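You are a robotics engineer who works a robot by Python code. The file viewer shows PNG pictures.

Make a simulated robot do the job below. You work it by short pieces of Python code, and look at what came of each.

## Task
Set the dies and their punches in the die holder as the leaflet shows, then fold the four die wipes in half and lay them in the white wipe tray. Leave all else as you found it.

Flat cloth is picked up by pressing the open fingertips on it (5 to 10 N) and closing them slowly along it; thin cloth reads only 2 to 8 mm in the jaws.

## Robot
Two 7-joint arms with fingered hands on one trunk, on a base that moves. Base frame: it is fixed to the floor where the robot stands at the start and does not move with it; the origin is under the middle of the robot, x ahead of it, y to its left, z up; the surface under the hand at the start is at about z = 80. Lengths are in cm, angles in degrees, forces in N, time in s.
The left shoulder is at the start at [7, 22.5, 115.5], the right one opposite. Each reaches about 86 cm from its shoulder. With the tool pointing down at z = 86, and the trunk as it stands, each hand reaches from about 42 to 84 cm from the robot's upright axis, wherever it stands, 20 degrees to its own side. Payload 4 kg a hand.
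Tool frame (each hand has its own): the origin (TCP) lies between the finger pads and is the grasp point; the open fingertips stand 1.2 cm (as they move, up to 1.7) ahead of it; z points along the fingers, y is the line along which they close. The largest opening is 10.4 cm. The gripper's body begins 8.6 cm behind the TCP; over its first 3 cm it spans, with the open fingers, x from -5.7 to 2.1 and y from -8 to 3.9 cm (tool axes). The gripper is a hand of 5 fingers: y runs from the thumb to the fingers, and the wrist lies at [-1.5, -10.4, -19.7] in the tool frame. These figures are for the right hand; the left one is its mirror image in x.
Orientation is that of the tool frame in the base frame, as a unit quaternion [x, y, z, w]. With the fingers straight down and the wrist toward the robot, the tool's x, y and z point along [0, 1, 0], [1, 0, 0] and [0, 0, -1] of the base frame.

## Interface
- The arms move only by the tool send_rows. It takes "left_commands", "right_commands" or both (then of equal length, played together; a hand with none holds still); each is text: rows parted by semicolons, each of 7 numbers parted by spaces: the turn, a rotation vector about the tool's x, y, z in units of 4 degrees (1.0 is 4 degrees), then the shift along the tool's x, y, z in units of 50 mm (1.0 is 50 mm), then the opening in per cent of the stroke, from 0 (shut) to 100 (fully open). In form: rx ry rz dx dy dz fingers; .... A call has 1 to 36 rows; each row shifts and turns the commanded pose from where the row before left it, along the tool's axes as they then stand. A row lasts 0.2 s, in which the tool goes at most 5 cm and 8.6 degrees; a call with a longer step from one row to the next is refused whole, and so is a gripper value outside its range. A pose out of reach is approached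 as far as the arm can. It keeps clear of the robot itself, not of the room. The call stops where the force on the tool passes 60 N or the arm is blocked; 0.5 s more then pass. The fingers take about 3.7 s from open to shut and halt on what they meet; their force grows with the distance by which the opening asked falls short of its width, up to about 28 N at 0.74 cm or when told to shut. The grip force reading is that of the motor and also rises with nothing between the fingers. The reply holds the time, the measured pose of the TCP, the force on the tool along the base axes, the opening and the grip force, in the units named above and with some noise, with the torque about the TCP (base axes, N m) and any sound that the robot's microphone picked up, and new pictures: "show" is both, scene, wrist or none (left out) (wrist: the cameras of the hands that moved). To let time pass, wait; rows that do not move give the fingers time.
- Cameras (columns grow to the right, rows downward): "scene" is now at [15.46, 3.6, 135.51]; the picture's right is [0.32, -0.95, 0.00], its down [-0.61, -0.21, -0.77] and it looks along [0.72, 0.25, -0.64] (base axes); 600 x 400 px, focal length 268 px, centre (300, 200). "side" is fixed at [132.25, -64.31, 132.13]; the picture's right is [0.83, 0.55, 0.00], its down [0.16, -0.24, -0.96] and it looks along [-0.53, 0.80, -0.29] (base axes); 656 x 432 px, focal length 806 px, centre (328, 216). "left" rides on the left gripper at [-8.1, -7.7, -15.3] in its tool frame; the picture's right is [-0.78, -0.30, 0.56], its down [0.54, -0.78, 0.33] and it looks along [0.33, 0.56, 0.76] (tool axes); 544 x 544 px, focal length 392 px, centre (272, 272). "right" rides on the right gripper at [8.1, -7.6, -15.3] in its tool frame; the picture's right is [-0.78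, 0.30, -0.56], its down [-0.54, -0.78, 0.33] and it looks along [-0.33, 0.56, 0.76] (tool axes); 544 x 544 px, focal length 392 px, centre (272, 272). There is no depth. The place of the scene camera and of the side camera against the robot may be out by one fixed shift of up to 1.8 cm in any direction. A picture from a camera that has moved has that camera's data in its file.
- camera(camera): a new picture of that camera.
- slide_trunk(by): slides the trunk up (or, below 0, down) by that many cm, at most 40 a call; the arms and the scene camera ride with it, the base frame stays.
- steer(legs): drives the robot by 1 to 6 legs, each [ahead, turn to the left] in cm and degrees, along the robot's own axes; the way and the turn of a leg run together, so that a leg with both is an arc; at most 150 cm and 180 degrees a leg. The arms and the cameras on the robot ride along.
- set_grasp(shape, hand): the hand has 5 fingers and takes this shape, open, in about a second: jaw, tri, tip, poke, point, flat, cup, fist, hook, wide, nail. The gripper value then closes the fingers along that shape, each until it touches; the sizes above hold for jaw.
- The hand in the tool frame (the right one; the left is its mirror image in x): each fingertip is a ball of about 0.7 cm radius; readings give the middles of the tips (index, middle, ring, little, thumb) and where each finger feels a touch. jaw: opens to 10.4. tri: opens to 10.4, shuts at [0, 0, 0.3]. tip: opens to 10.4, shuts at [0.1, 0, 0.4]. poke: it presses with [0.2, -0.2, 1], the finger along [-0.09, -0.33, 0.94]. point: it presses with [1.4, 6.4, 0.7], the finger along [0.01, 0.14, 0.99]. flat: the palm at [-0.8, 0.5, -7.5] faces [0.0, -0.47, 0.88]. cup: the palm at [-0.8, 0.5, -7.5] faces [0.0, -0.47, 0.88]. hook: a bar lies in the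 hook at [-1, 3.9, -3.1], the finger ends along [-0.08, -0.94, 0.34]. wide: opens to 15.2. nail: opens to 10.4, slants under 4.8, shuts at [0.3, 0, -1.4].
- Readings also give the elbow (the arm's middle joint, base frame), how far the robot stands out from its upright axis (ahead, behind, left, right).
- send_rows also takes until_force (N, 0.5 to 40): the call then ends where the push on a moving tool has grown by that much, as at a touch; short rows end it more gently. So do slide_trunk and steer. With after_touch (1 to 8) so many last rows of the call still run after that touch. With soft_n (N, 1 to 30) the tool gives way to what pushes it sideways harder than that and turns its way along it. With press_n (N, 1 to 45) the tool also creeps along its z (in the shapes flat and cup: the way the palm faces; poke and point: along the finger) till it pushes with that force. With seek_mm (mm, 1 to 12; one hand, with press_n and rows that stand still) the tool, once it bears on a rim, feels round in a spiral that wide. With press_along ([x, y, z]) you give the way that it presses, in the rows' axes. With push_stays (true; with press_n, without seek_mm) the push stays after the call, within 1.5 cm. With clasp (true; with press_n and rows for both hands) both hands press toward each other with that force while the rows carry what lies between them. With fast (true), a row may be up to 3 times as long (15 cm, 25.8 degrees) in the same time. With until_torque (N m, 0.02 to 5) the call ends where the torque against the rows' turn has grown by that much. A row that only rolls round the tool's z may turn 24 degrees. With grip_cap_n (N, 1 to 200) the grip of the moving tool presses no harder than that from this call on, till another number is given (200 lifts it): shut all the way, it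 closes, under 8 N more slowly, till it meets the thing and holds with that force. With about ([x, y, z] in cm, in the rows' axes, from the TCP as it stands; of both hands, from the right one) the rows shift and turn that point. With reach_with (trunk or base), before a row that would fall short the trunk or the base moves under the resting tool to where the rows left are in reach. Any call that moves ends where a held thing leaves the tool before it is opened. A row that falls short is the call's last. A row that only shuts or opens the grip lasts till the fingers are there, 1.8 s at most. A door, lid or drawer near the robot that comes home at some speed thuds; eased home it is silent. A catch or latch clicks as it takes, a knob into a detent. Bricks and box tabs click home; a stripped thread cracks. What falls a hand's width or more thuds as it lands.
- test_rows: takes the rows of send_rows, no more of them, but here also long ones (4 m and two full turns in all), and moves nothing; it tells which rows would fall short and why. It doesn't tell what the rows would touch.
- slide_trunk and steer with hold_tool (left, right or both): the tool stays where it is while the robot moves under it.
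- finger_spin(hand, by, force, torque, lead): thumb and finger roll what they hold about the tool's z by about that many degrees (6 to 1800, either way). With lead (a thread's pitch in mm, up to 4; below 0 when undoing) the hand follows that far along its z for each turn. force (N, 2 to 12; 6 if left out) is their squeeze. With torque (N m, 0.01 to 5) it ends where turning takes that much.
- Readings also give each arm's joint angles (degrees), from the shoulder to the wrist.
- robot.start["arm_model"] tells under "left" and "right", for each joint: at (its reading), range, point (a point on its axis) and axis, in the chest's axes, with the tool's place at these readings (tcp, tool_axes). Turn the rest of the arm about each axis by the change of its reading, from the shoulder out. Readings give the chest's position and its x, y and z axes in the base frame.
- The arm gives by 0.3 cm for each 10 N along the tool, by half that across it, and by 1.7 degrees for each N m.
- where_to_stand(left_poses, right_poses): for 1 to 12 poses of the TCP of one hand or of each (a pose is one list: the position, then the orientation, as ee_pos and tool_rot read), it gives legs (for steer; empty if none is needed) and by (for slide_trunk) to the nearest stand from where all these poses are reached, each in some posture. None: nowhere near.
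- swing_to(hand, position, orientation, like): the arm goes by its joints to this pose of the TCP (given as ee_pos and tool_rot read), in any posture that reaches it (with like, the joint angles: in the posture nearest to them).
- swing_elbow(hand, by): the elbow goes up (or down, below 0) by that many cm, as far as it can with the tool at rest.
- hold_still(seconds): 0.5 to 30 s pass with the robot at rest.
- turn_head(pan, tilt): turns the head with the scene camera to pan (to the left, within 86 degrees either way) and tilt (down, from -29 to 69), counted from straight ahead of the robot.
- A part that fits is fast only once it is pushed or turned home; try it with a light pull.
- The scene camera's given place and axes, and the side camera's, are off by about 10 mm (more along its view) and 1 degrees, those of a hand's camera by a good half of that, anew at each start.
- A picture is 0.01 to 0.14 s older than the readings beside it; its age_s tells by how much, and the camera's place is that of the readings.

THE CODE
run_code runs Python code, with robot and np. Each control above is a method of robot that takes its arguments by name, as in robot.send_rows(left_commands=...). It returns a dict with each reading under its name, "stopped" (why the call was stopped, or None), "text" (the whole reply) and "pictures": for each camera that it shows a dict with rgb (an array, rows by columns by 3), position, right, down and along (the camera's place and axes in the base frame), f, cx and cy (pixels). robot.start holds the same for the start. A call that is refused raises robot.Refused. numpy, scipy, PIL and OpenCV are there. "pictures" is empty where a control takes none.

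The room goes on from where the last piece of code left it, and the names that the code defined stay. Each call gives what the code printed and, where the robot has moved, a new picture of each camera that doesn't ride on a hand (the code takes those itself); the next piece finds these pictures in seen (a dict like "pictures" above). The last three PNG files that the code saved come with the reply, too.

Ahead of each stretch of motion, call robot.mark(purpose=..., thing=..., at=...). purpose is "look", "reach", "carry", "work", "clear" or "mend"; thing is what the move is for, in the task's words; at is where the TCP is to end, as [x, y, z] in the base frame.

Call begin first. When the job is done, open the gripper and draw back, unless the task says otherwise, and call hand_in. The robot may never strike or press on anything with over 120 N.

Request:
begin()

```text
The code runs in /workdir/runs/start0.
time_s: 0.0
left_ee_pos: [45.43, 43.46, 110.07]
left_tool_rot: [0.707, 0.707, 0.0, 0.0]
left_wrist_force: [0.0, 0.0, 0.0]
left_torque: [0.0, 0.0, 0.0]
left_gripper_width: 10.35
left_grip_force: 0.2
left_shape: jaw
left_fingertips: [[-0.52, 5.79, 0.31], [1.15, 5.8, 0.35], [2.76, 5.98, -0.09], [4.28, 5.73, -1.86], [0.12, -5.93, 0.24]]
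left_joint angles: [32.7, 78.8, 2.5, 113.2, 79.0, -92.6, 22.3]
left_elbow: [12.1, 54.9, 111.3]
right_ee_pos: [60.68, -6.72, 99.94]
right_tool_rot: [0.708, 0.707, 0.0, 0.0]
right_wrist_force: [0.0, 0.0, 0.0]
right_torque: [0.0, 0.0, 0.0]
right_gripper_width: 10.37
right_grip_force: 0.1
right_shape: jaw
right_fingertips: [[0.58, 5.9, 0.31], [-1.07, 5.96, 0.42], [-2.8, 5.86, -0.06], [-4.27, 5.7, -1.85], [-0.06, -5.98, 0.2]]
right_joint angles: [80.4, 25.7, -69.9, 96.3, 48.9, -90.7, 62.8]
right_elbow: [37.2, -35.1, 111.1]
trunk travel left (down, up): [-65.0, 29.0]
robot x, y, heading: [0.12, 0.18, 0.0]
stands out: [68.0, 27.0, 62.0, 42.0]
chest position: [0.02, 0.03, 115.52]
chest axes: [[1.0, 0.0, -0.0002], [0.0, 1.0, -0.0002], [0.0002, 0.0002, 1.0]]
head pan, tilt: [18.9, 40.0]
at 0 s; pictures: scene, side
```

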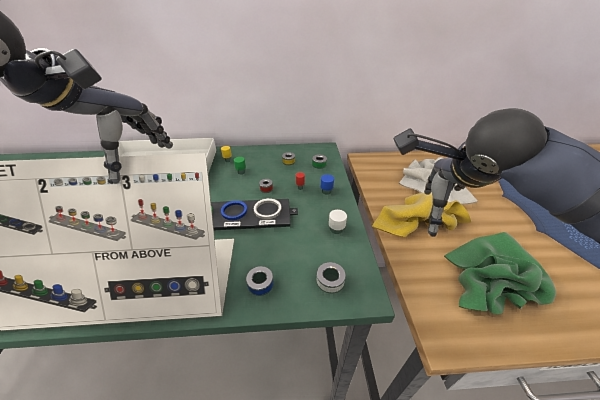

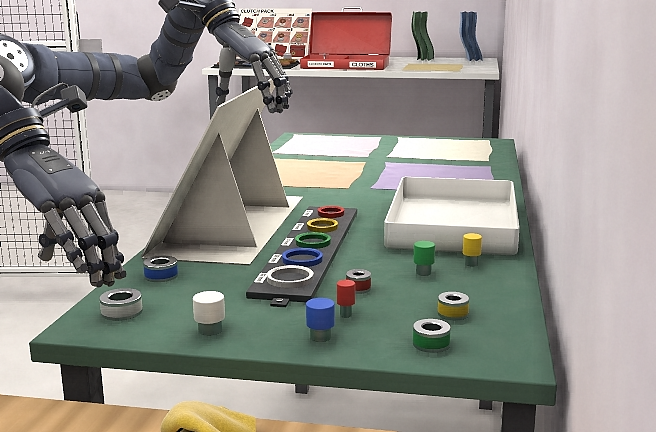

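```python
from PIL import Image
import json
print(robot.start.keys())
def save(p,name,scale=1,box=None):
    im=Image.fromarray(p['rgb'])
    if box: im=im.crop(box)
    if scale!=1: im=im.resize((int(im.width*scale),int(im.height*scale)),Image.LANCZOS)
    im.save(name)
P=robot.start['pictures']
for k in P: print(k,{a:b for a,b in P[k].items() if a!='rgb'})
print(robot.start['arm_model'])
l=robot.camera(camera='left'); r=robot.camera(camera='right')
save(l['pictures']['left'],'l.png',1.5); save(r['pictures']['right'],'r.png',1.5)
save(P['scene'],'s.png',3,(0,120,400,350))
print(l['text'])
```

```text
dict_keys(['stopped', 'text', 'time_s', 'left_ee_pos', 'left_tool_rot', 'left_wrist_force', 'left_torque', 'left_gripper_width', 'left_grip_force', 'left_shape', 'left_fingertips', 'left_joint angles', 'left_elbow', 'right_ee_pos', 'right_tool_rot', 'right_wrist_force', 'right_torque', 'right_gripper_width', 'right_grip_force', 'right_shape', 'right_fingertips', 'right_joint angles', 'right_elbow', 'trunk travel left (down, up)', 'robot x, y, heading', 'stands out', 'chest position', 'chest axes', 'head pan, tilt', 'pictures', 'arm_model'])
scene {'position': array([ 15.46,   3.6 , 135.51]), 'right': array([ 3.234e-01, -9.463e-01,  1.000e-04]), 'down': array([-0.6089, -0.2082, -0.7655]), 'along': array([ 0.7243,  0.2475, -0.6435]), 'f': 267.7, 'cx': 300.0, 'cy': 200.0, 'age_s': 0.051}
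right {'position': array([ 52.92,   1.5 , 115.08]), 'right': array([ 0.2955, -0.7773,  0.5553]), 'down': array([-0.7771, -0.5337, -0.3336]), 'along': array([ 0.5557, -0.333 , -0.7617]), 'f': 392.5, 'cx': 272.0, 'cy': 272.0, 'age_s': 0.028}
left {'position': array([ 37.62,  35.35, 125.36]), 'right': array([-0.2959, -0.7749, -0.5586]), 'down': array([-0.7762,  0.5359, -0.3321]), 'along': array([ 0.5566,  0.3353, -0.7601]), 'f': 392.5, 'cx': 272.0, 'cy': 272.0, 'age_s': 0.051}
side {'position': array([132.25, -64.31, 132.13]), 'right': array([0.8332, 0.553 , 0.    ]), 'down': array([ 0.1612, -0.2429, -0.9566]), 'along': array([-0.529 ,  0.797 , -0.2915]), 'f': 806.1, 'cx': 328.0, 'cy': 216.0, 'age_s': 0.091}
{'left': {'at': [32.68, 78.82, 2.45, 113.24, 79.01, -92.58, 22.29], 'range': [[-66.0, 170.0], [-23.0, 147.0], [-147.0, 147.0], [2.0, 144.0], [-164.0, 164.0], [-115.0, 115.0], [-172.0, 172.0]], 'point': [[6.98, 15.48, 0.01], [6.98, 22.48, 0.01], [8.02, 32.19, -1.6], [12.07, 54.87, -4.22], [19.96, 52.92, 1.82], [34.93, 44.92, 14.31], [38.25, 44.92, 9.92]], 'axis': [[0.0, -1.0, -0.0002], [0.8416, -0.0001, 0.54], [-0.1047, -0.9811, 0.163], [0.5653, -0.1935, -0.8018], [-0.7105, 0.3796, -0.5926], [-0.3035, -0.925, -0.2286], [-0.6022, 0.0004, 0.7983]], 'slides': [False, False, False, False, False, False, False], 'tcp': [45.39, 43.41, -5.41], 'tool_axes': [[0.0008, 1.0, 0.0001], [1.0, -0.0008, 0.0005], [0.0005, 0.0001, -1.0]]}, 'right': {'at': [80.36, 25.69, -69.94, 96.28, 48.88, -90.7, 62.77], 'range': [[-66.0, 170.0], [-23.0, 147.0], [-147.0, 147.0], [2.0, 144.0], [-164.0, 164.0], [-115.0, 115.0], [-172.0, 172.0]], 'point': [[6.98, -15.52, 0.01], [6.98, -22.52, 0.0], [15.78, -26.81, -1.49], [37.22, -35.13, -4.43], [42.64, -26.99, -1.84], [50.21, -8.26, 4.17], [53.52, -8.26, -0.23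]], 'axis': [[0.0, -1.0, -0.0002], [-0.1673, 0.0002, -0.9859], [0.8885, -0.4335, -0.1508], [0.0105, -0.3093, 0.9509], [0.359, 0.8887, 0.2851], [0.71, -0.4583, 0.5347], [0.6015, -0.0004, -0.7989]], 'slides': [False, False, False, False, False, False, False], 'tcp': [60.65, -6.76, -15.56], 'tool_axes': [[0.0009, 1.0, 0.0002], [1.0, -0.0009, -0.0004], [-0.0004, 0.0002, -1.0]]}}
taken
at 0 s; pictures: l.png, r.png, s.png
```

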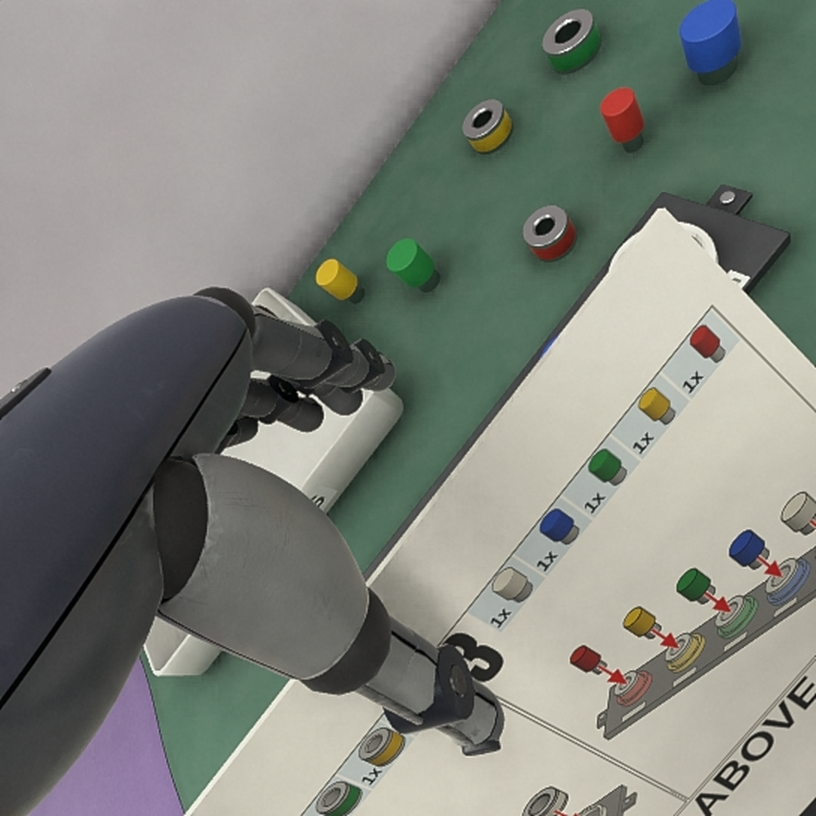

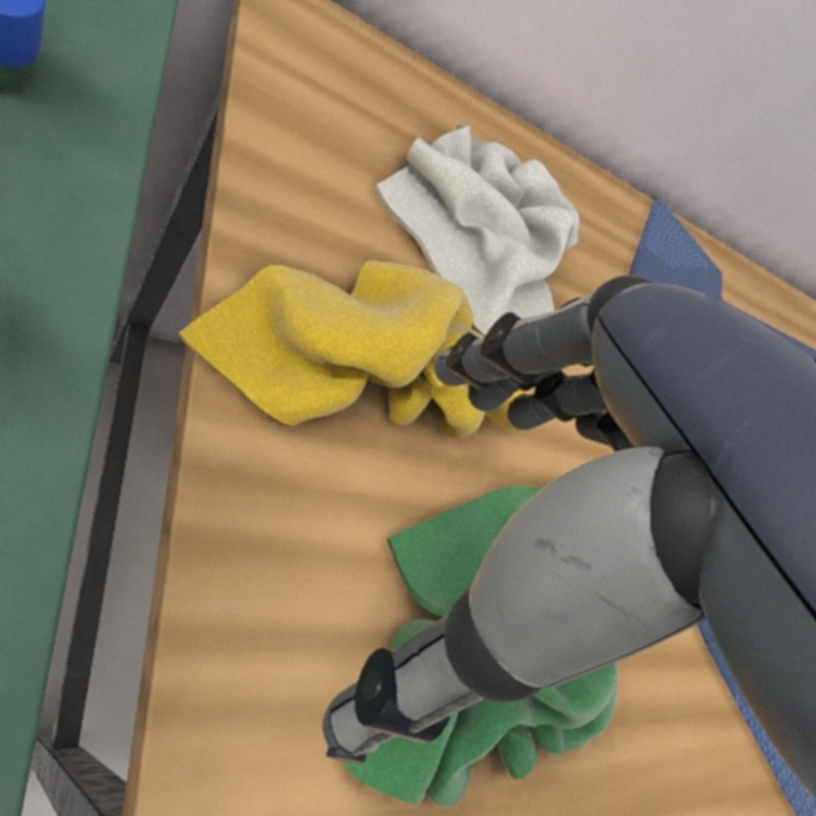

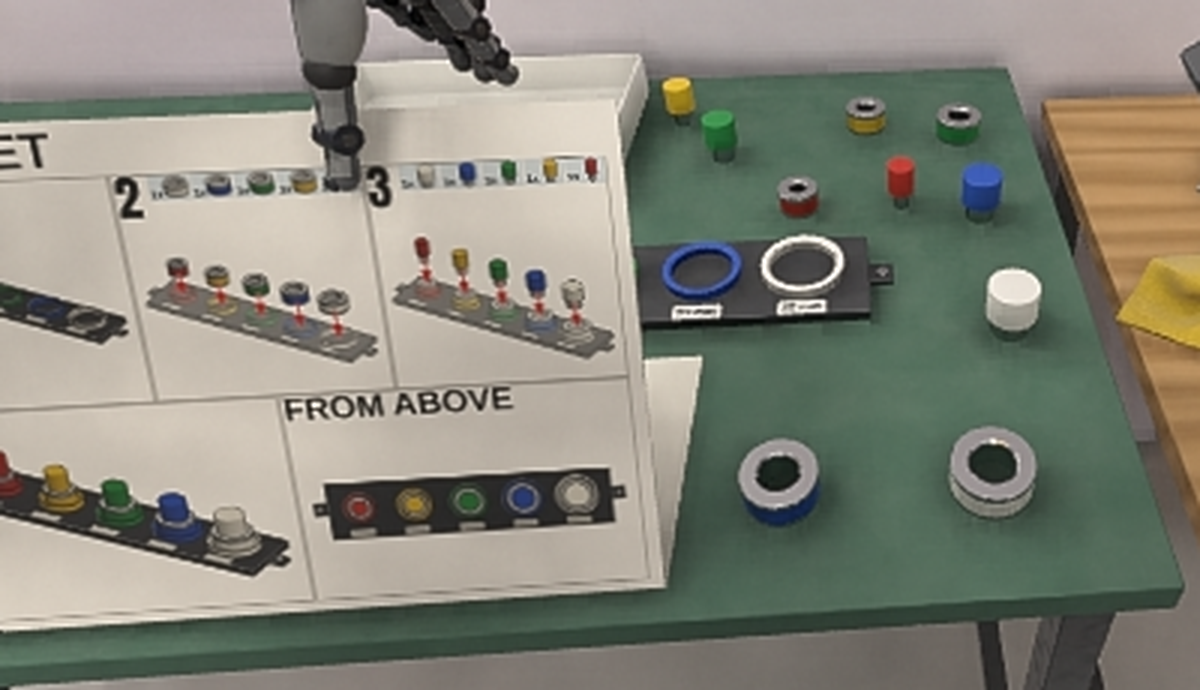

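```python
robot.mark(purpose="look",thing="leaflet and die wipes",at=[45.4,43.5,110.1])
r=robot.turn_head(pan=55,tilt=36)
S1=r['pictures']['scene']
print({a:b for a,b in S1.items() if a!='rgb'})
save(S1,'s.png',2.5)
save(P['side'],'side.png',2.5)
```

```text
{'position': array([ 11.59,   9.38, 136.29]), 'right': array([ 0.8181, -0.5751,  0.    ]), 'down': array([-0.3389, -0.482 , -0.808 ]), 'along': array([ 0.4646,  0.661 , -0.5892]), 'f': 267.7, 'cx': 300.0, 'cy': 200.0, 'age_s': 0.036}
at 1 s; pictures: scene, side, s.png, side.png
```

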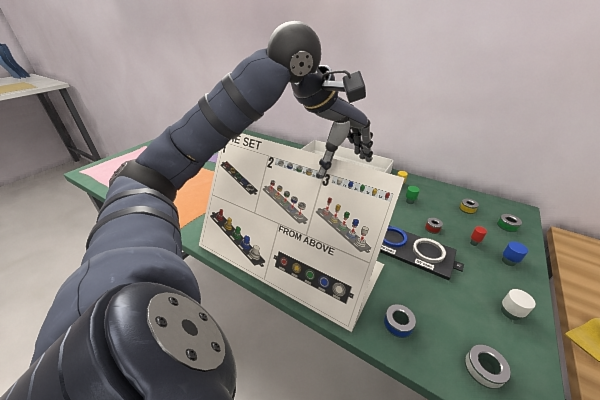

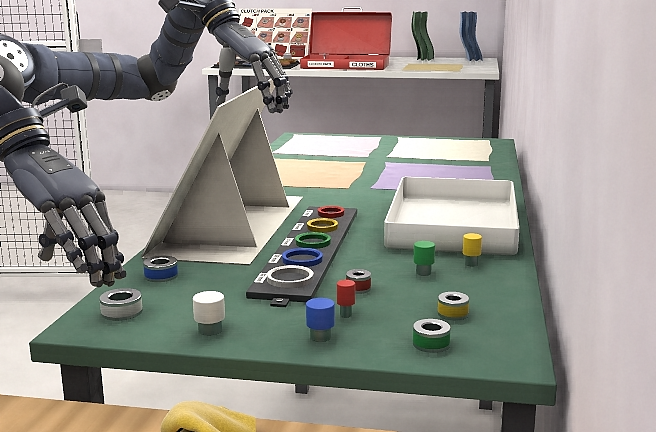

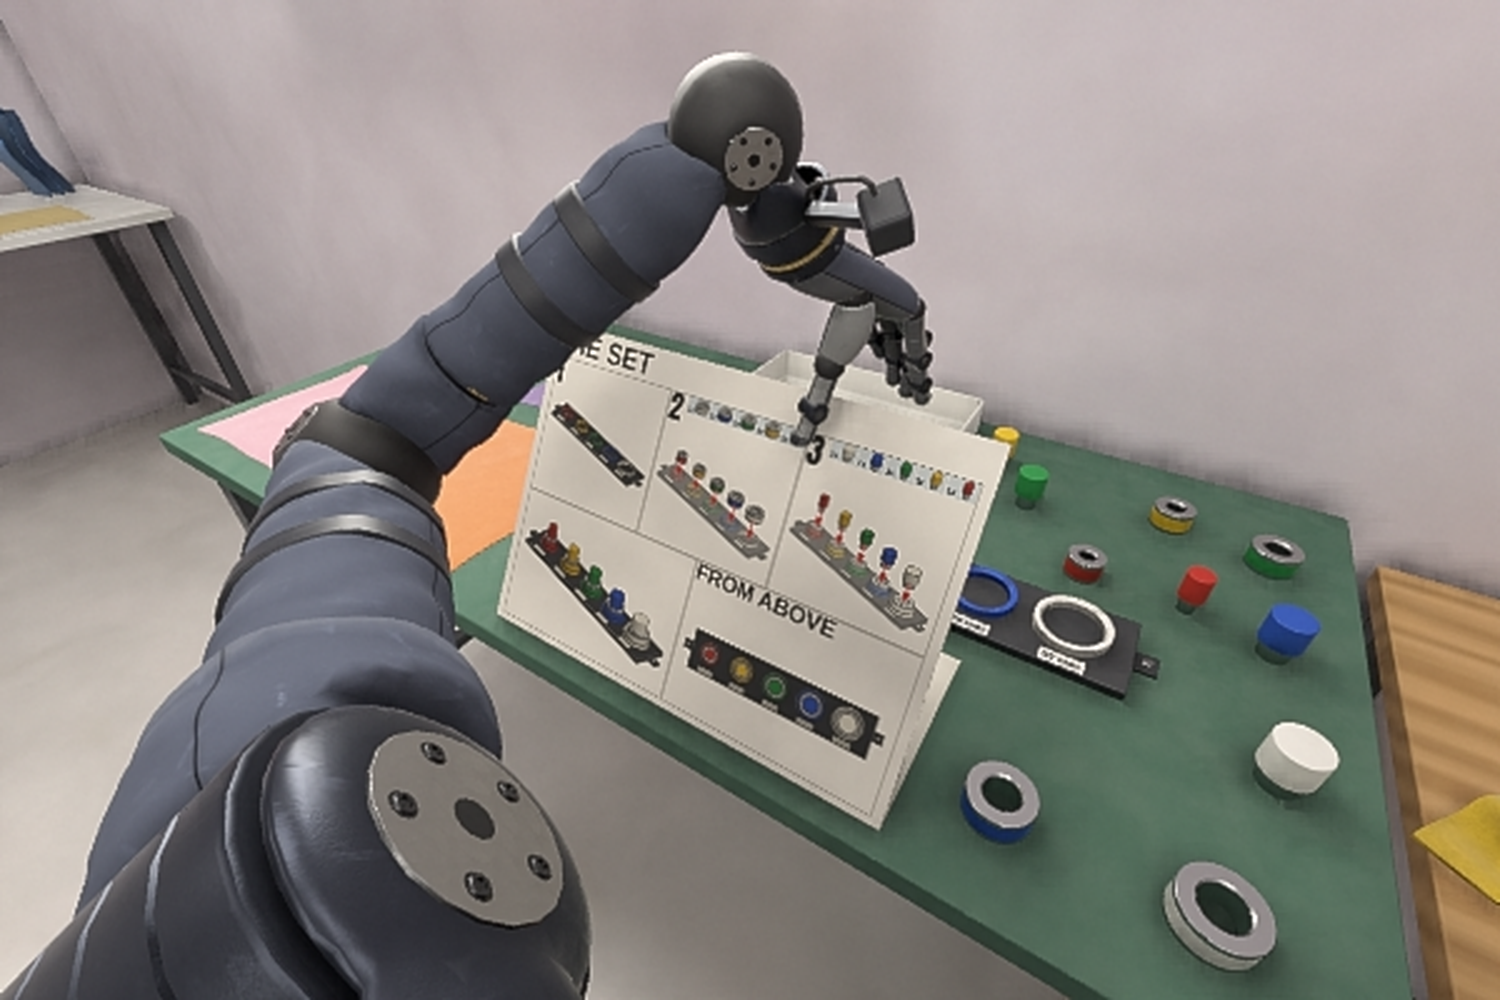

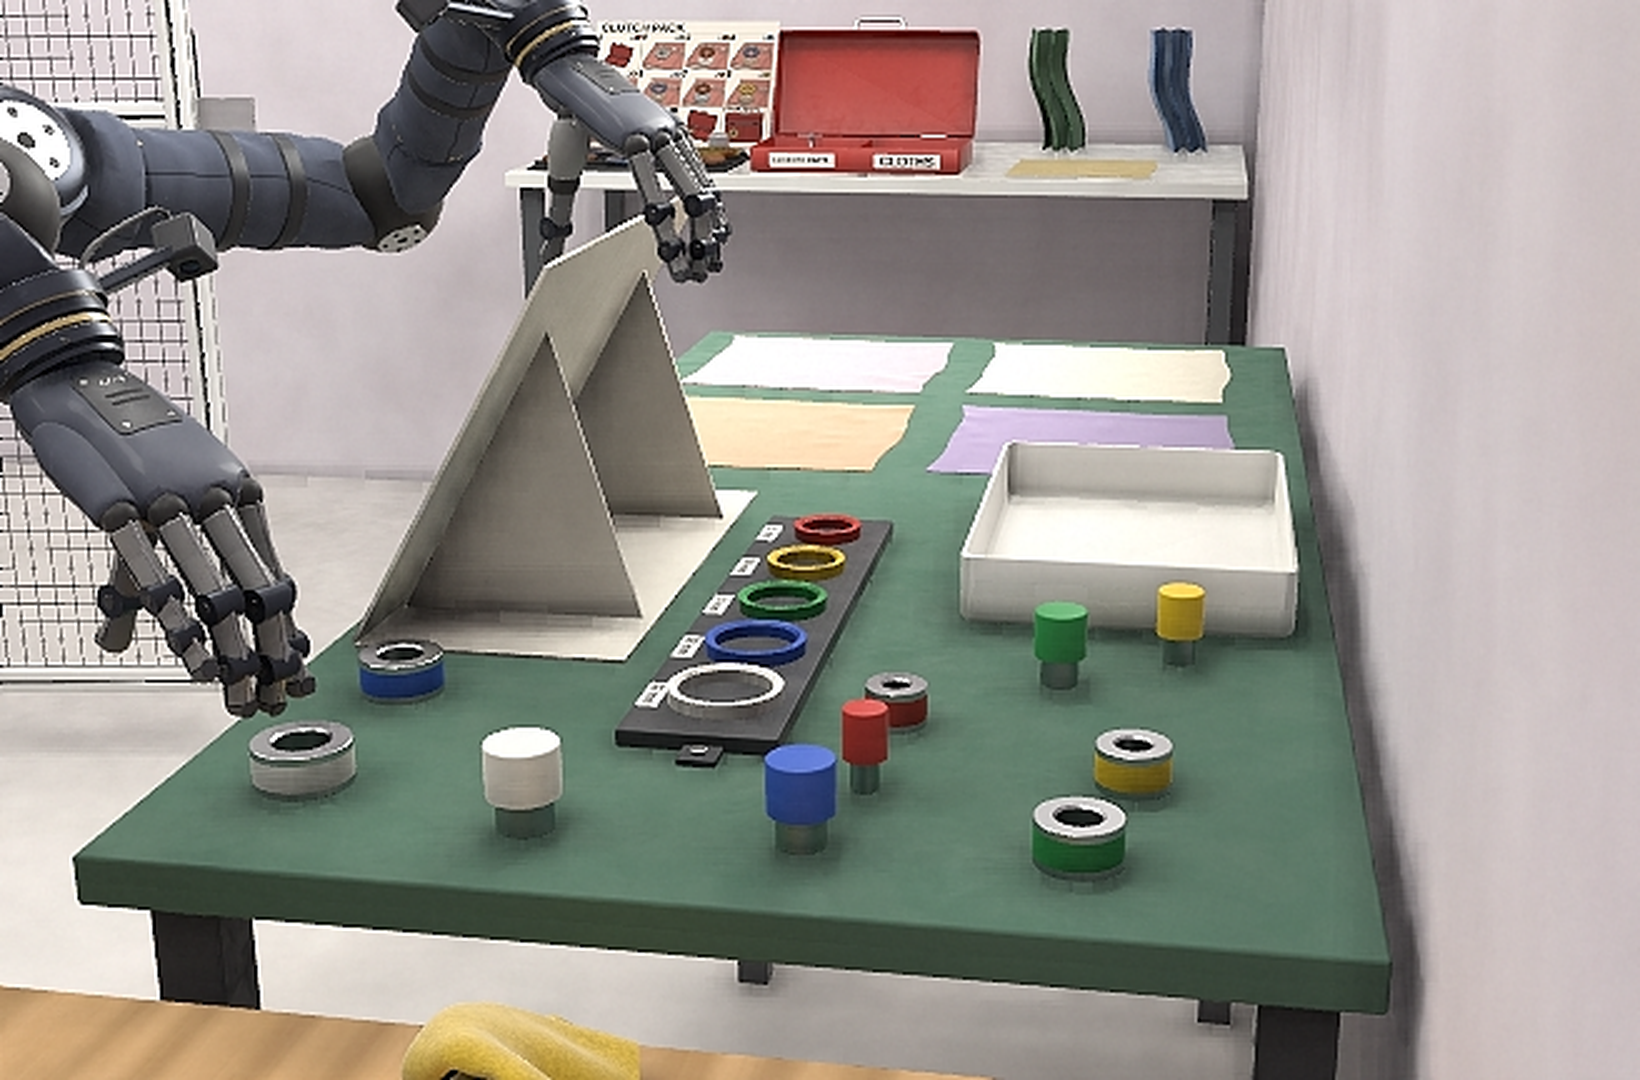

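```python
S0=P['scene']; D0=P['side']; L0=l['pictures']['left']
def ray(p,u,v):
    d=p['along']+p['right']*(u-p['cx'])/p['f']+p['down']*(v-p['cy'])/p['f']
    return np.array(p['position'],float),d/np.linalg.norm(d)
def onz(p,u,v,z):
    o,d=ray(p,u,v); return o+d*(z-o[2])/d[2]
def proj(p,X):
    d=np.asarray(X,float)-p['position']; z=d@p['along']
    return np.stack([p['cx']+p['f']*(d@p['right'])/z,p['cy']+p['f']*(d@p['down'])/z],-1)
def tri(obs):
    A=np.zeros((3,3));b=np.zeros(3)
    for p,u,v in obs:
        o,d=ray(p,u,v);M=np.eye(3)-np.outer(d,d);A+=M;b+=M@o
    X=np.linalg.solve(A,b)
    return X,[np.round(proj(p,X)-[u,v],1) for p,u,v in obs]
from PIL import ImageDraw
def grid(p,name,box,scale,step=10):
    im=Image.fromarray(p['rgb']).crop(box); im=im.resize((int(im.width*scale),int(im.height*scale)),Image.BICUBIC)
    d=ImageDraw.Draw(im)
    for u in range((box[0]//step+1)*step,box[2],step):
        x=(u-box[0])*scale; d.line([x,0,x,8],fill=(255,255,0)); 
        if u%(2*step)==0: d.text((x+2,8),str(u),fill=(255,255,0))
    for v in range((box[1]//step+1)*step,box[3],step):
        y=(v-box[1])*scale; d.line([0,y,8,y],fill=(255,255,0)); 
        if v%(2*step)==0: d.text((10,y-5),str(v),fill=(255,255,0))
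    im.save(name)
save(S0,'a.png',7,(200,130,400,330))
save(D0,'b.png',4,(80,180,520,380))
save(L0,'c.png',4,(200,0,544,240))
```

```text
at 1 s; pictures: a.png, b.png, c.png
```

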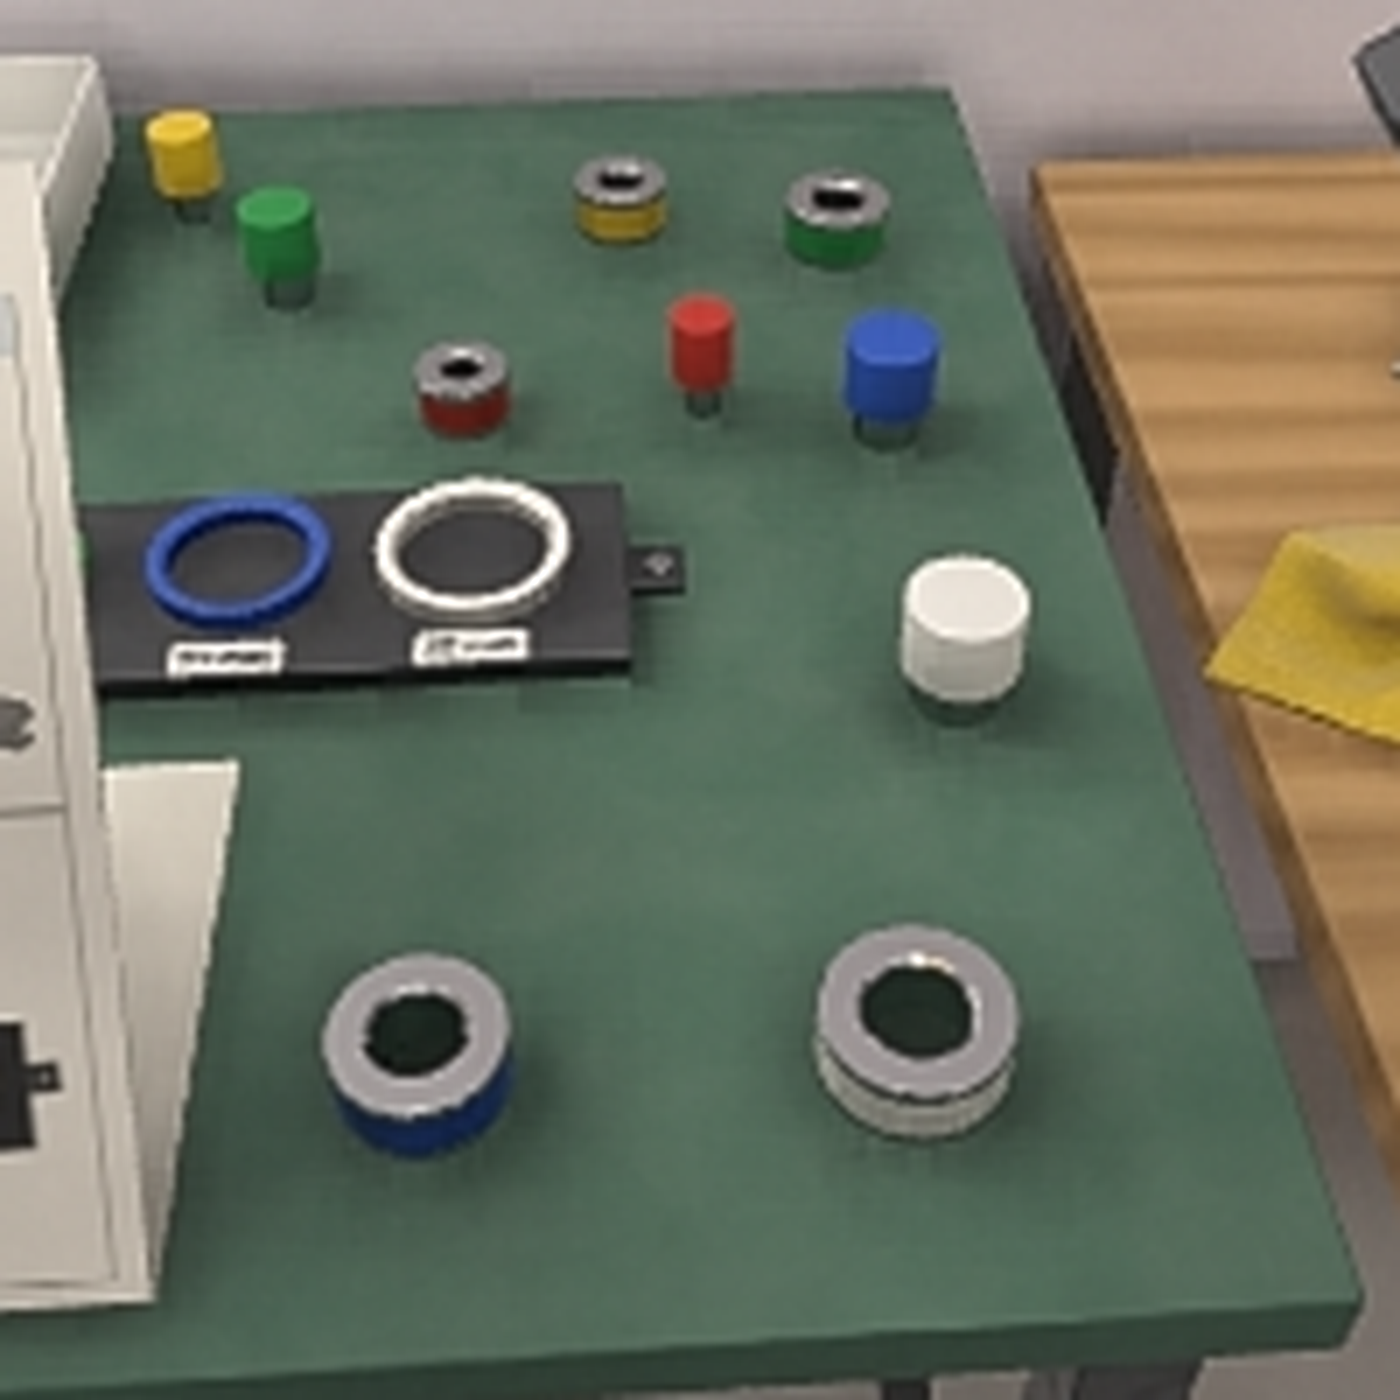

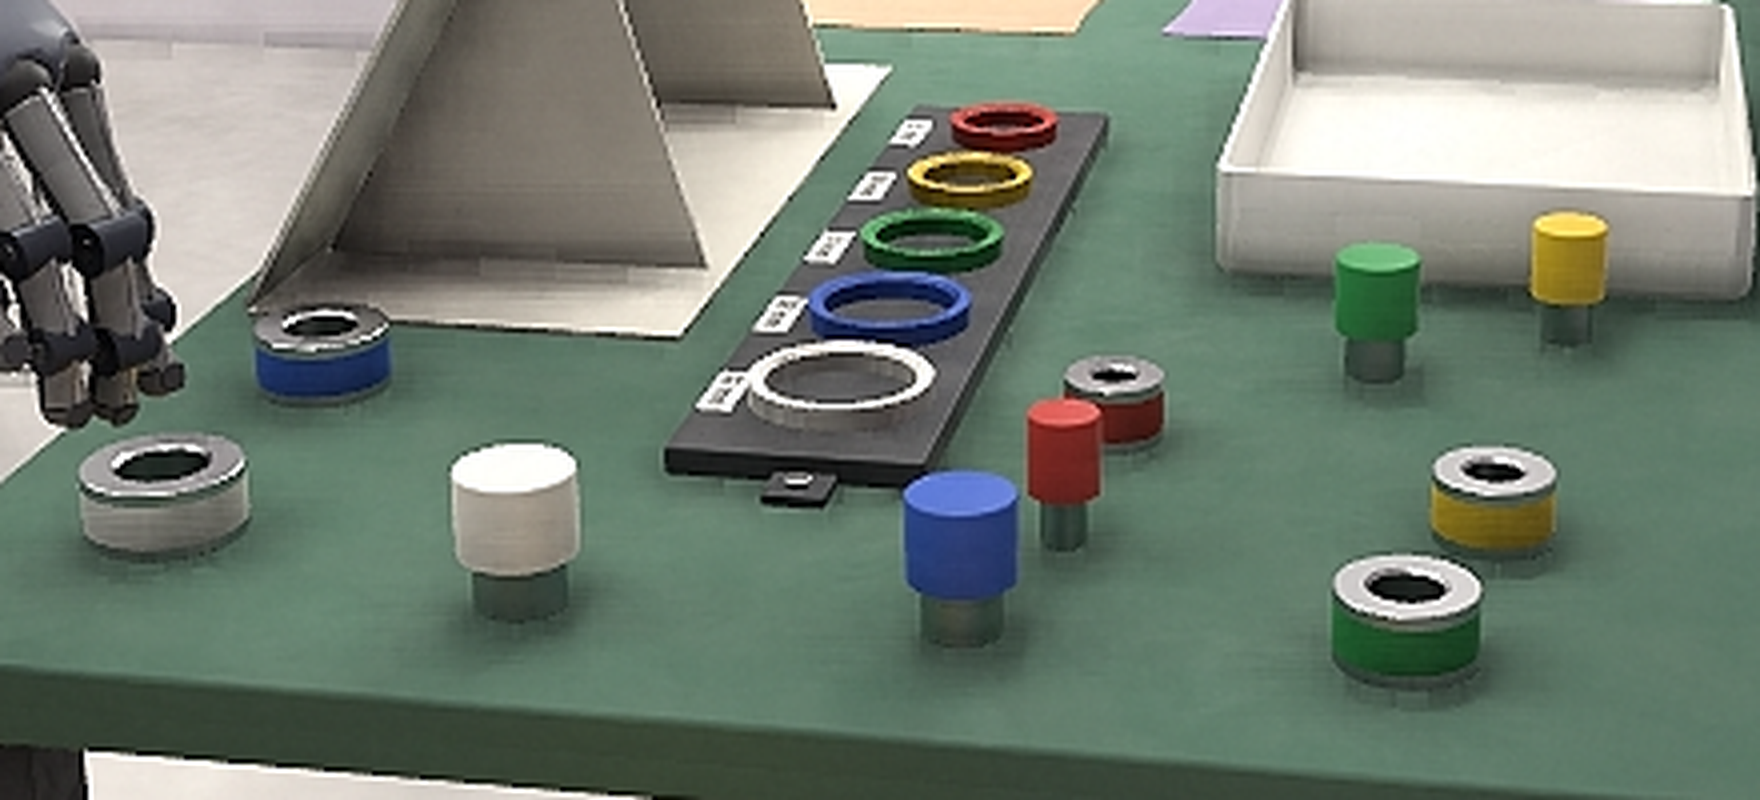

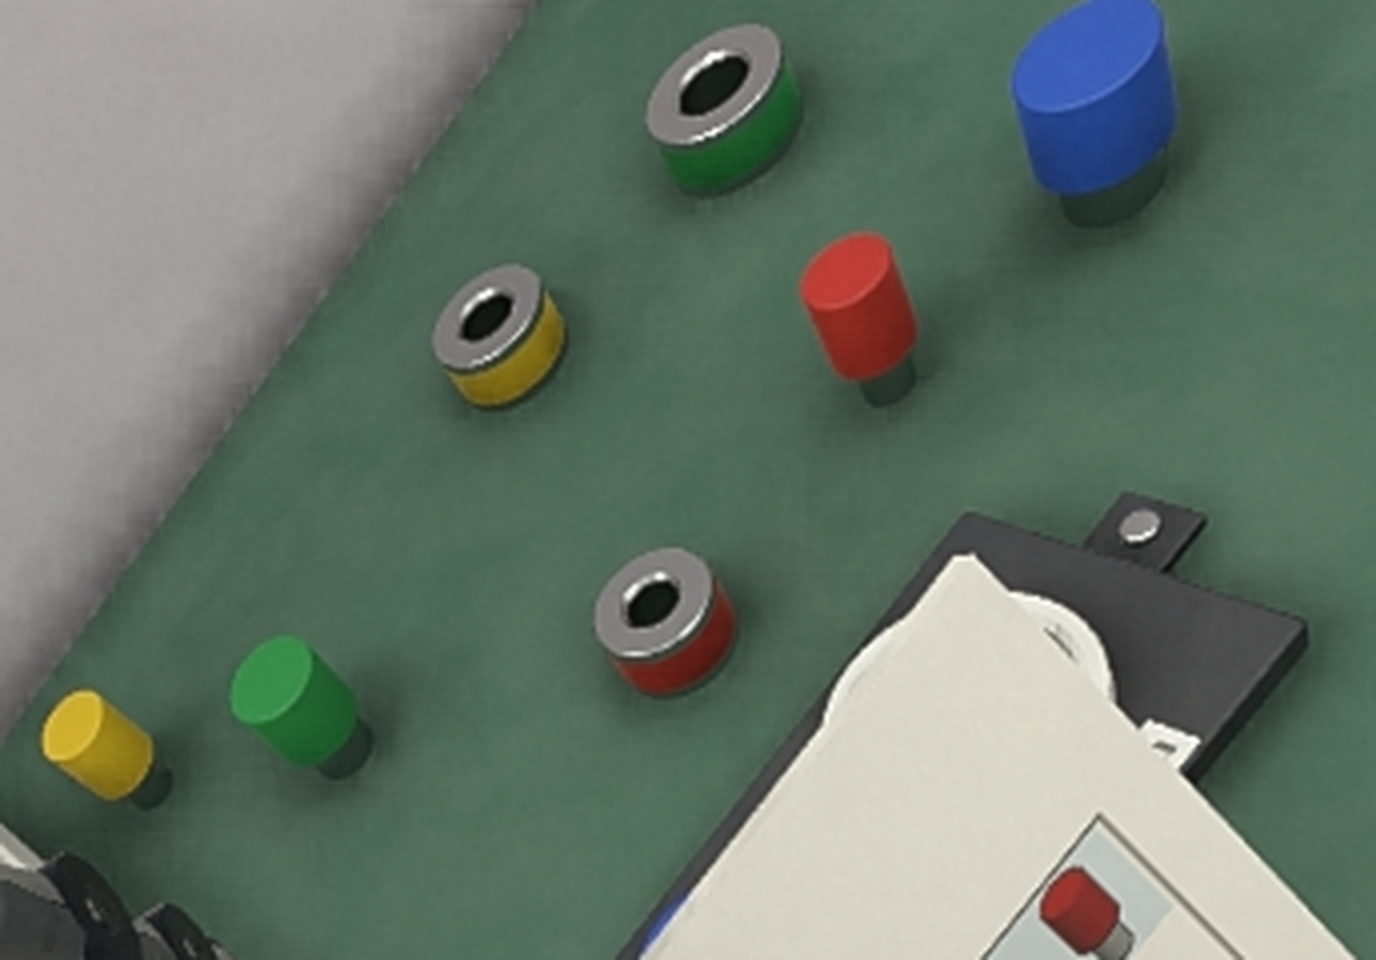

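```python
np.set_printoptions(precision=2,suppress=True,linewidth=160)
def cv(d,x0,y0,s): return {k:(x0+v[0]/s,y0+v[1]/s) for k,v in d.items()}
oS0=cv(dict(py=(181,128),pg=(276,207),dy=(621,181),dg=(838,198),dr=(461,368),pr=(702,315),pb=(893,337),pw=(966,598),db=(417,1033),dw=(918,1010),rw=(473,545),rb=(238,555),screw=(658,565),Tfr=(948,88),Tnr=(1362,1295),Lb=(238,762),Lf=(153,1300),Ltop=(30,165)),200,130,7)
oD0=cv(dict(py=(1570,226),pg=(1378,258),dy=(1494,471),dg=(1407,588),dr=(1114,375),pr=(1065,413),pb=(961,494),pw=(514,467),db=(321,325),dw=(163,464),rw=(842,375),rb=(890,299),rg=(932,232),ry=(970,173),rr=(1004,120),screw=(797,481),Lb=(682,337),Lf=(247,312)),80,180,4)
oD0.update(cv(dict(Tfr=(1390,963),Tnr=(75,857),Ltop=(546,266)),0,0,2.5))
oL0=cv(dict(py=(72,725),pg=(273,679),dy=(488,316),dg=(714,85),dr=(654,602),pr=(847,271),pb=(1089,52),screw=(1139,526),Ltop=(965,553)),200,0,4)
oS1=cv(dict(pg=(1032,473),dy=(1173,508),dg=(1277,549),dr=(1086,556),pr=(1199,576),pb=(1292,619),pw=(1300,745),db=(1003,792),dw=(1222,908),rw=(1074,621),screw=(1148,664),Tfr=(1347,520),Lb=(960,661),Lf=(880,829),Ltop=(1010,446)),0,0,2.5)
cams=[(S0,oS0),(D0,oD0),(L0,oL0),(S1,oS1)]
pts={}
for k in oD0:
    obs=[(p,*o[k]) for p,o in cams if k in o]
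    if len(obs)>1:
        X,e=tri(obs); pts[k]=X; print(k,X,e)
```

```text
py [82.76 53.35 90.56] [array([-1.2,  1.4]), array([ 0.9, -0.9]), array([ 0.5, -3.5])]
pg [78.12 45.4  90.63] [array([-0.5,  0.9]), array([ 1.4, -1.3]), array([ 0.9, -6.7]), array([-2.2,  0.9])]
dy [89.05 33.07 88.17] [array([-0.7,  0.9]), array([ 1.6, -0.4]), array([ 1.2, -8.3]), array([-2.7,  0.9])]
dg [90.92 22.66 88.11] [array([-0.8,  1.1]), array([2.1, 0. ]), array([  2.1, -10.8]), array([-3.7,  0.8])]
dr [72.86 34.07 88.07] [array([-0.4,  0.7]), array([ 1.8, -0.8]), array([ 2.6, -7.8]), array([-3. ,  0.6])]
pr [76.61 24.64 90.35] [array([-0.7,  1. ]), array([2. , 0.1]), array([ 3.5, -9.7]), array([-3.1,  0.3])]
pb [77.63 16.67 90.32] [array([-0.8,  1.1]), array([2.2, 0.4]), array([  4.2, -12. ]), array([-3.6,  0.5])]
pw [63.76 10.09 90.48] [array([ 0.7, -0.3]), array([ 0.3, -0.4]), array([-1.1,  0.3])]
db [43.28 21.52 87.92] [array([ 1.8, -1.2]), array([ 0.3, -0.6]), array([-2.2,  0.7])]
dw [48.8   7.9  87.81] [array([ 1. , -0.9]), array([-0.9,  0.2]), array([-2.2, -0.5])]
rw [63.63 28.89 87.84] [array([ 1.3, -0.8]), array([ 0.7, -1.2]), array([-1.7,  1. ])]
rb [59.89 37.3  87.61] [array([0.2, 0.5]), array([ 0.5, -0.7])]
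screw [66.28 22.79 85.96] [array([-0.3,  0.2]), array([2.2, 0.4]), array([ 6.2, -9.1]), array([-4.1, -0. ])]
Lb [52.39 33.   85.78] [array([ 1.6, -0.5]), array([ 0.5, -0.9]), array([-1.6,  0.5])]
Lf [34.67 25.61 85.51] [array([ 2.2, -1.4]), array([ 0.3, -0.6]), array([-2.3,  0.7])]
Tfr [107.97  20.47  86.14] [array([0.8, 0.1]), array([ 1. , -1.8]), array([-1.2,  0.2])]
Tnr [45.58 -5.38 84.97] [array([-0.9, -0.9]), array([-1.7,  0.5])]
Ltop [ 48.32  31.87 111.91] [array([1.8, 0.9]), array([ 3.3, -1.8]), array([ 15. , -15.4]), array([-5. ,  0.9])]
at 1 s; pictures: none, as the robot has not moved
```

```python
from scipy.spatial.transform import Rotation as Rot
from scipy.optimize import least_squares
def Rc(p): return np.stack([p['right'],p['down'],p['along']],1)
def adj(p,e):
    R=Rc(p); U,_,Vt=np.linalg.svd(R); R=U@Vt
    q=dict(p); q['position']=p['position']+R@e[:3]
    R2=R@Rot.from_rotvec(np.radians(e[3:6])).as_matrix()
    q['right'],q['down'],q['along']=R2.T
    return q
keys=list(pts)
def unpack(x):
    return x[0:6],x[6:12],x[12:18],x[18:21],x[21:].reshape(-1,3)
def res(x):
    es,ed,el,sh,X=unpack(x); r=[]
    for (p,o),e,s in zip(cams,[es,ed,el,es],[sh,0,0,sh]):
        q=adj(p,e); q['position']=q['position']+s
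        for i,k in enumerate(keys):
            if k in o: r+=list((proj(q,X[i])-o[k])/0.4)
    r+=list(es[:3]/0.8)+list(es[3:]/0.7)+list(ed[:3]/1.2)+list(ed[3:]/0.7)+list(el[:3]/0.4)+list(el[3:]/0.4)+list(sh/0.8)
    ix={k:i for i,k in enumerate(keys)}
    for g in (['py','pg','pr','pb','pw'],['dy','dg','dr','db','dw'],['Tfr','Tnr']):
        z=np.array([X[ix[k],2] for k in g]); r+=list((z-z.mean())/0.05)
    return np.array(r)
x0=np.concatenate([np.zeros(21),np.array([pts[k] for k in keys]).ravel()])
s=least_squares(res,x0,loss='soft_l1'); es,ed,el,sh,X=unpack(s.x)
print(es,ed,el,sh,s.cost)
pts={k:X[i] for i,k in enumerate(keys)}
Dc=adj(D0,ed)
O=pts['Tnr'].copy(); zt=O[2]; d=pts['Tfr']-O; ang=np.arctan2(d[1],d[0]); print(np.degrees(ang),zt)
U=np.array([np.cos(ang),np.sin(ang),0]);V=np.array([-np.sin(ang),np.cos(ang),0])
def tt(X): d=np.asarray(X)-O; return np.array([d@U,d@V,d[2]])
for k in ['rg','ry','rr']: pts[k]=onz(Dc,*oD0[k],pts['rw'][2])
for k in pts: print(k,pts[k],tt(pts[k]))
for k,(u,v,h) in dict(far_l_near=(712,332,0),far_l_far=(1285,348,0),pink1=(735,336,0),pink2=(953,343,0),pink3=(925,392,0),pink4=(682,381,0),cream1=(995,342,0),cream2=(1225,350,0),cream3=(1223,401,0),cream4=(968,392,0),or2=(913,405,0),or3=(873,470,0),pur1=(963,405,0),pur2=(1227,415,0),pur4=(927,471,0),tray_nb=(962,618,0),tray_fb=(1295,635,0),tray_nt=(962,557,4),tray_ft=(1297,571,4),tray_nl=(1008,442,4),tray_fl=(1283,451,4),Lbl=(756,491,0),gus1=(640,616,0),gus2=(721,517,0)).items():
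    X_=onz(Dc,u/2.5,v/2.5,zt+h); print(k,X_,tt(X_))
```

```text
[-0.65 -0.51  1.38 -0.48 -0.03  0.09] [ 0.28 -0.01  0.1  -0.03  0.24  0.56] [ 0.03  0.   -0.07  0.39 -0.02 -0.39] [ 0.11  0.06 -0.15] 20.812387033444494
22.534794287912444 85.08906122719995
py [83.31 53.77 90.11] [57.07 39.25  5.02]
pg [78.41 46.   90.09] [49.57 33.95  5.  ]
dy [89.24 33.66 87.72] [54.83 18.4   2.63]
dg [90.96 23.3  87.71] [52.45  8.18  2.62]
dr [72.99 34.63 87.71] [40.2  25.52  2.62]
pr [76.65 25.23 90.1 ] [39.98 15.44  5.01]
pb [77.56 17.32 90.12] [37.79  7.79  5.03]
pw [63.55 11.24 90.12] [22.52  7.54  5.03]
db [43.34 22.5  87.74] [ 8.17 25.69  2.65]
dw [48.71  9.01 87.71] [ 7.96 11.17  2.63]
rw [63.66 29.87 87.37] [29.75 24.71  2.28]
rb [60.21 38.01 87.32] [29.69 33.55  2.23]
screw [66.29 23.42 85.85] [29.72 17.74  0.76]
Lb [52.48 33.94 85.43] [20.99 32.75  0.34]
Lf [34.82 26.54 85.45] [ 1.84 32.68  0.36]
Tfr [108.07  21.55  85.11] [67.59  0.    0.02]
Tnr [45.64 -4.35 85.09] [0. 0. 0.]
Ltop [ 48.48  32.42 111.68] [16.71 32.88 26.6 ]
rg [56.87 46.03 87.37] [29.67 42.23  2.28]
ry [53.54 54.04 87.37] [29.67 50.91  2.28]
rr [50.2  62.07 87.37] [29.67 59.61  2.28]
far_l_near [-10.52 129.95  85.09] [ -0.41 145.57   0.  ]
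far_l_far [ 51.95 156.11  85.09] [ 67.32 145.79   0.  ]
pink1 [ -6.68 129.35  85.09] [  2.91 143.55   0.  ]
pink2 [ 17.77 139.06  85.09] [ 29.22 143.14   0.  ]
pink3 [ 28.05 115.01  85.09] [ 29.49 116.99   0.  ]
pink4 [  2.89 106.07  85.09] [  2.83 118.38   0.  ]
cream1 [ 21.71 142.1   85.09] [ 34.02 144.44   0.  ]
cream2 [ 46.5  151.52  85.09] [ 60.53 143.64   0.  ]
cream3 [ 56.26 127.19  85.09] [ 60.22 117.43   0.  ]
cream4 [ 31.9  117.34  85.09] [ 33.95 117.66   0.  ]
or2 [ 30.02 109.2   85.09] [ 29.09 110.87   0.  ]
or3 [40.04 85.24 85.09] [29.16 84.9   0.  ]
pur1 [ 34.39 111.84  85.09] [ 34.13 111.64   0.  ]
pur2 [ 58.98 121.62  85.09] [ 60.6  111.25   0.  ]
pur4 [44.36 87.47 85.09] [34.01 85.31  0.  ]
tray_nb [66.71 54.1  85.09] [41.86 45.91  0.  ]
tray_fb [87.9  63.07 85.09] [64.87 46.08  0.  ]
tray_nt [65.85 55.53 89.09] [41.61 47.57  4.  ]
tray_ft [87.12 64.88 89.09] [64.84 48.05  4.  ]
tray_nl [52.95 86.62 89.09] [41.61 81.23  4.  ]
tray_fl [74.29 95.98 89.09] [64.92 81.69  4.  ]
Lbl [35.07 73.94 85.09] [20.24 76.37  0.  ]
gus1 [47.02 42.38 85.09] [19.19 42.64  0.  ]
gus2 [37.2  65.81 85.09] [19.09 68.04  0.  ]
at 1 s; pictures: none, as the robot has not moved
```

```python
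AM=robot.start['arm_model']
def rotm(a,t):
    K=np.array([[0,-a[2],a[1]],[a[2],0,-a[0]],[-a[1],a[0],0]]); return np.eye(3)+np.sin(t)*K+(1-np.cos(t))*K@K
AMn={h:dict(at=np.array(m['at']),rng=np.array(m['range']),pt=np.array(m['point']),ax=np.array([np.array(a)/np.linalg.norm(a) for a in m['axis']]),tcp=np.array(m['tcp']),R=Rot.from_matrix(np.array(m['tool_axes']).T).as_matrix()) for h,m in AM.items()}
def fk(h,q):
    m=AMn[h];R=np.eye(3);t=np.zeros(3);ps=[];axs=[]
    for i in range(7):
        p=R@m['pt'][i]+t;a=R@m['ax'][i];ps.append(p);axs.append(a)
        Q=rotm(a,np.radians(q[i]-m['at'][i]));R=Q@R;t=Q@(t-p)+p
    return R@m['tcp']+t,R@m['R'],np.array(ps),np.array(axs)
def Rz(d): return Rot.from_euler('z',d,degrees=True).as_matrix()
Rdown=np.array([[0,1,0],[1,0,0],[0,0,-1.]])
def ik_all(h,p,R,nphi=36):
    # p,R in chest frame; analytic over the elbow swivel
    m=AMn[h];S=m['pt'][1];E0=m['pt'][3];W0=m['pt'][5]
    W=p+R@(m['R'].T@(W0-m['tcp']))
    a=np.linalg.norm(E0-S);b=np.linalg.norm(W0-E0);d=np.linalg.norm(W-S)
    if d>a+b-0.05 or d<15: return []
    n=(W-S)/d;x=(a*a-b*b+d*d)/(2*d);rr=np.sqrt(max(a*a-x*x,0))
    e1=np.array([0,0,-1.]);e1-=n*(e1@n);e1/=np.linalg.norm(e1);e2=np.cross(n,e1)*(1 if h=='right' else -1)
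    def frame(u,w):
        u=u/np.linalg.norm(u);c=np.cross(u,w);c/=np.linalg.norm(c);return np.stack([u,c,np.cross(u,c)],1)
    def dec(Rm,A):
        out=[]
        a1,a2,a3=A; t=Rm@a3
        # a1.(R2 a3)=a1.t
        A_=a1@a3-(a1@a2)*(a2@a3);B_=a1@np.cross(a2,a3);C_=a1@t-(a1@a2)*(a2@a3)
        r=np.hypot(A_,B_)
        if abs(C_)>r: return out
        for sg in(1,-1):
            t2=np.arctan2(B_,A_)+sg*np.arccos(C_/r);v=rotm(a2,t2)@a3
            v_=v-a1*(a1@v);t_=t-a1*(a1@t);t1=np.arctan2(a1@np.cross(v_,t_),v_@t_)
            R3=(rotm(a1,t1)@rotm(a2,t2)).T@Rm;t3=Rot.from_matrix(R3).as_rotvec()@a3
            out.append(np.degrees([t1,t2,t3]))
        return out
    wrap=lambda q:(q+180)%360-180
    sols=[]
    for ph in np.linspace(-60,180,nphi+1):
        E=S+n*x+rr*(np.cos(np.radians(ph))*e1-np.sin(np.radians(ph))*e2*-1)
        q4=np.degrees(np.arccos(np.clip((E-S)@(W-E)/a/b,-1,1)))
        Ru=frame(E-S,W-E)@frame(E0-S,W0-E0).T
        Rf=Ru@rotm(m['ax'][3],np.radians(q4-m['at'][3]))
        for s1 in dec(Ru,m['ax'][:3]):
            for s2 in dec(Rf.T@R@m['R'].T,m['ax'][4:]):
                q=np.concatenate([wrap(m['at'][:3]+s1),[q4],wrap(m['at'][4:]+s2)])
                mg=np.minimum(q-m['rng'][:,0],m['rng'][:,1]-q).min()
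                if mg>0: sols.append((ph,q,mg,E,W))
    return sols
p,R,ps,_=fk('right',AMn['right']['at'])
for s_ in ik_all('right',p,R,24):
    if s_[1][5]<0: print(s_[0],s_[1],round(s_[2]),s_[3],np.linalg.norm(fk('right',s_[1])[0]-p).round(2))
```

```text
-60.0 [ 71.37  21.61 -57.51  89.11  39.8  -92.04  51.2 ] 23 [ 36.99 -33.1   -8.97] 3.88
-50.0 [ 65.25  17.26 -48.55  89.11  32.06 -96.04  45.68] 19 [ 36.56 -30.88 -12.16] 3.88
-40.0 [ 60.03  12.1  -40.3   89.11  23.92 -99.23  39.63] 16 [ 35.94 -28.17 -14.92] 3.88
-30.0 [  55.68    6.29  -32.69   89.11   15.4  -101.52   33.13] 13 [ 35.13 -25.06 -17.16] 3.88
-20.0 [  52.17   -0.02  -25.57   89.11    6.62 -102.82   26.31] 12 [ 34.16 -21.64 -18.81] 3.88
-10.0 [  49.44   -6.71  -18.81   89.11   -2.28 -103.08   19.34] 12 [ 33.06 -18.02 -19.82] 3.88
0.0 [  47.48  -13.67  -12.24   89.11  -11.14 -102.28   12.42] 9 [ 31.87 -14.31 -20.15] 3.88
10.0 [  46.3   -20.8    -5.67   89.11  -19.8  -100.47    5.74] 2 [ 30.62 -10.62 -19.82] 3.88
at 1 s; pictures: none, as the robot has not moved
```

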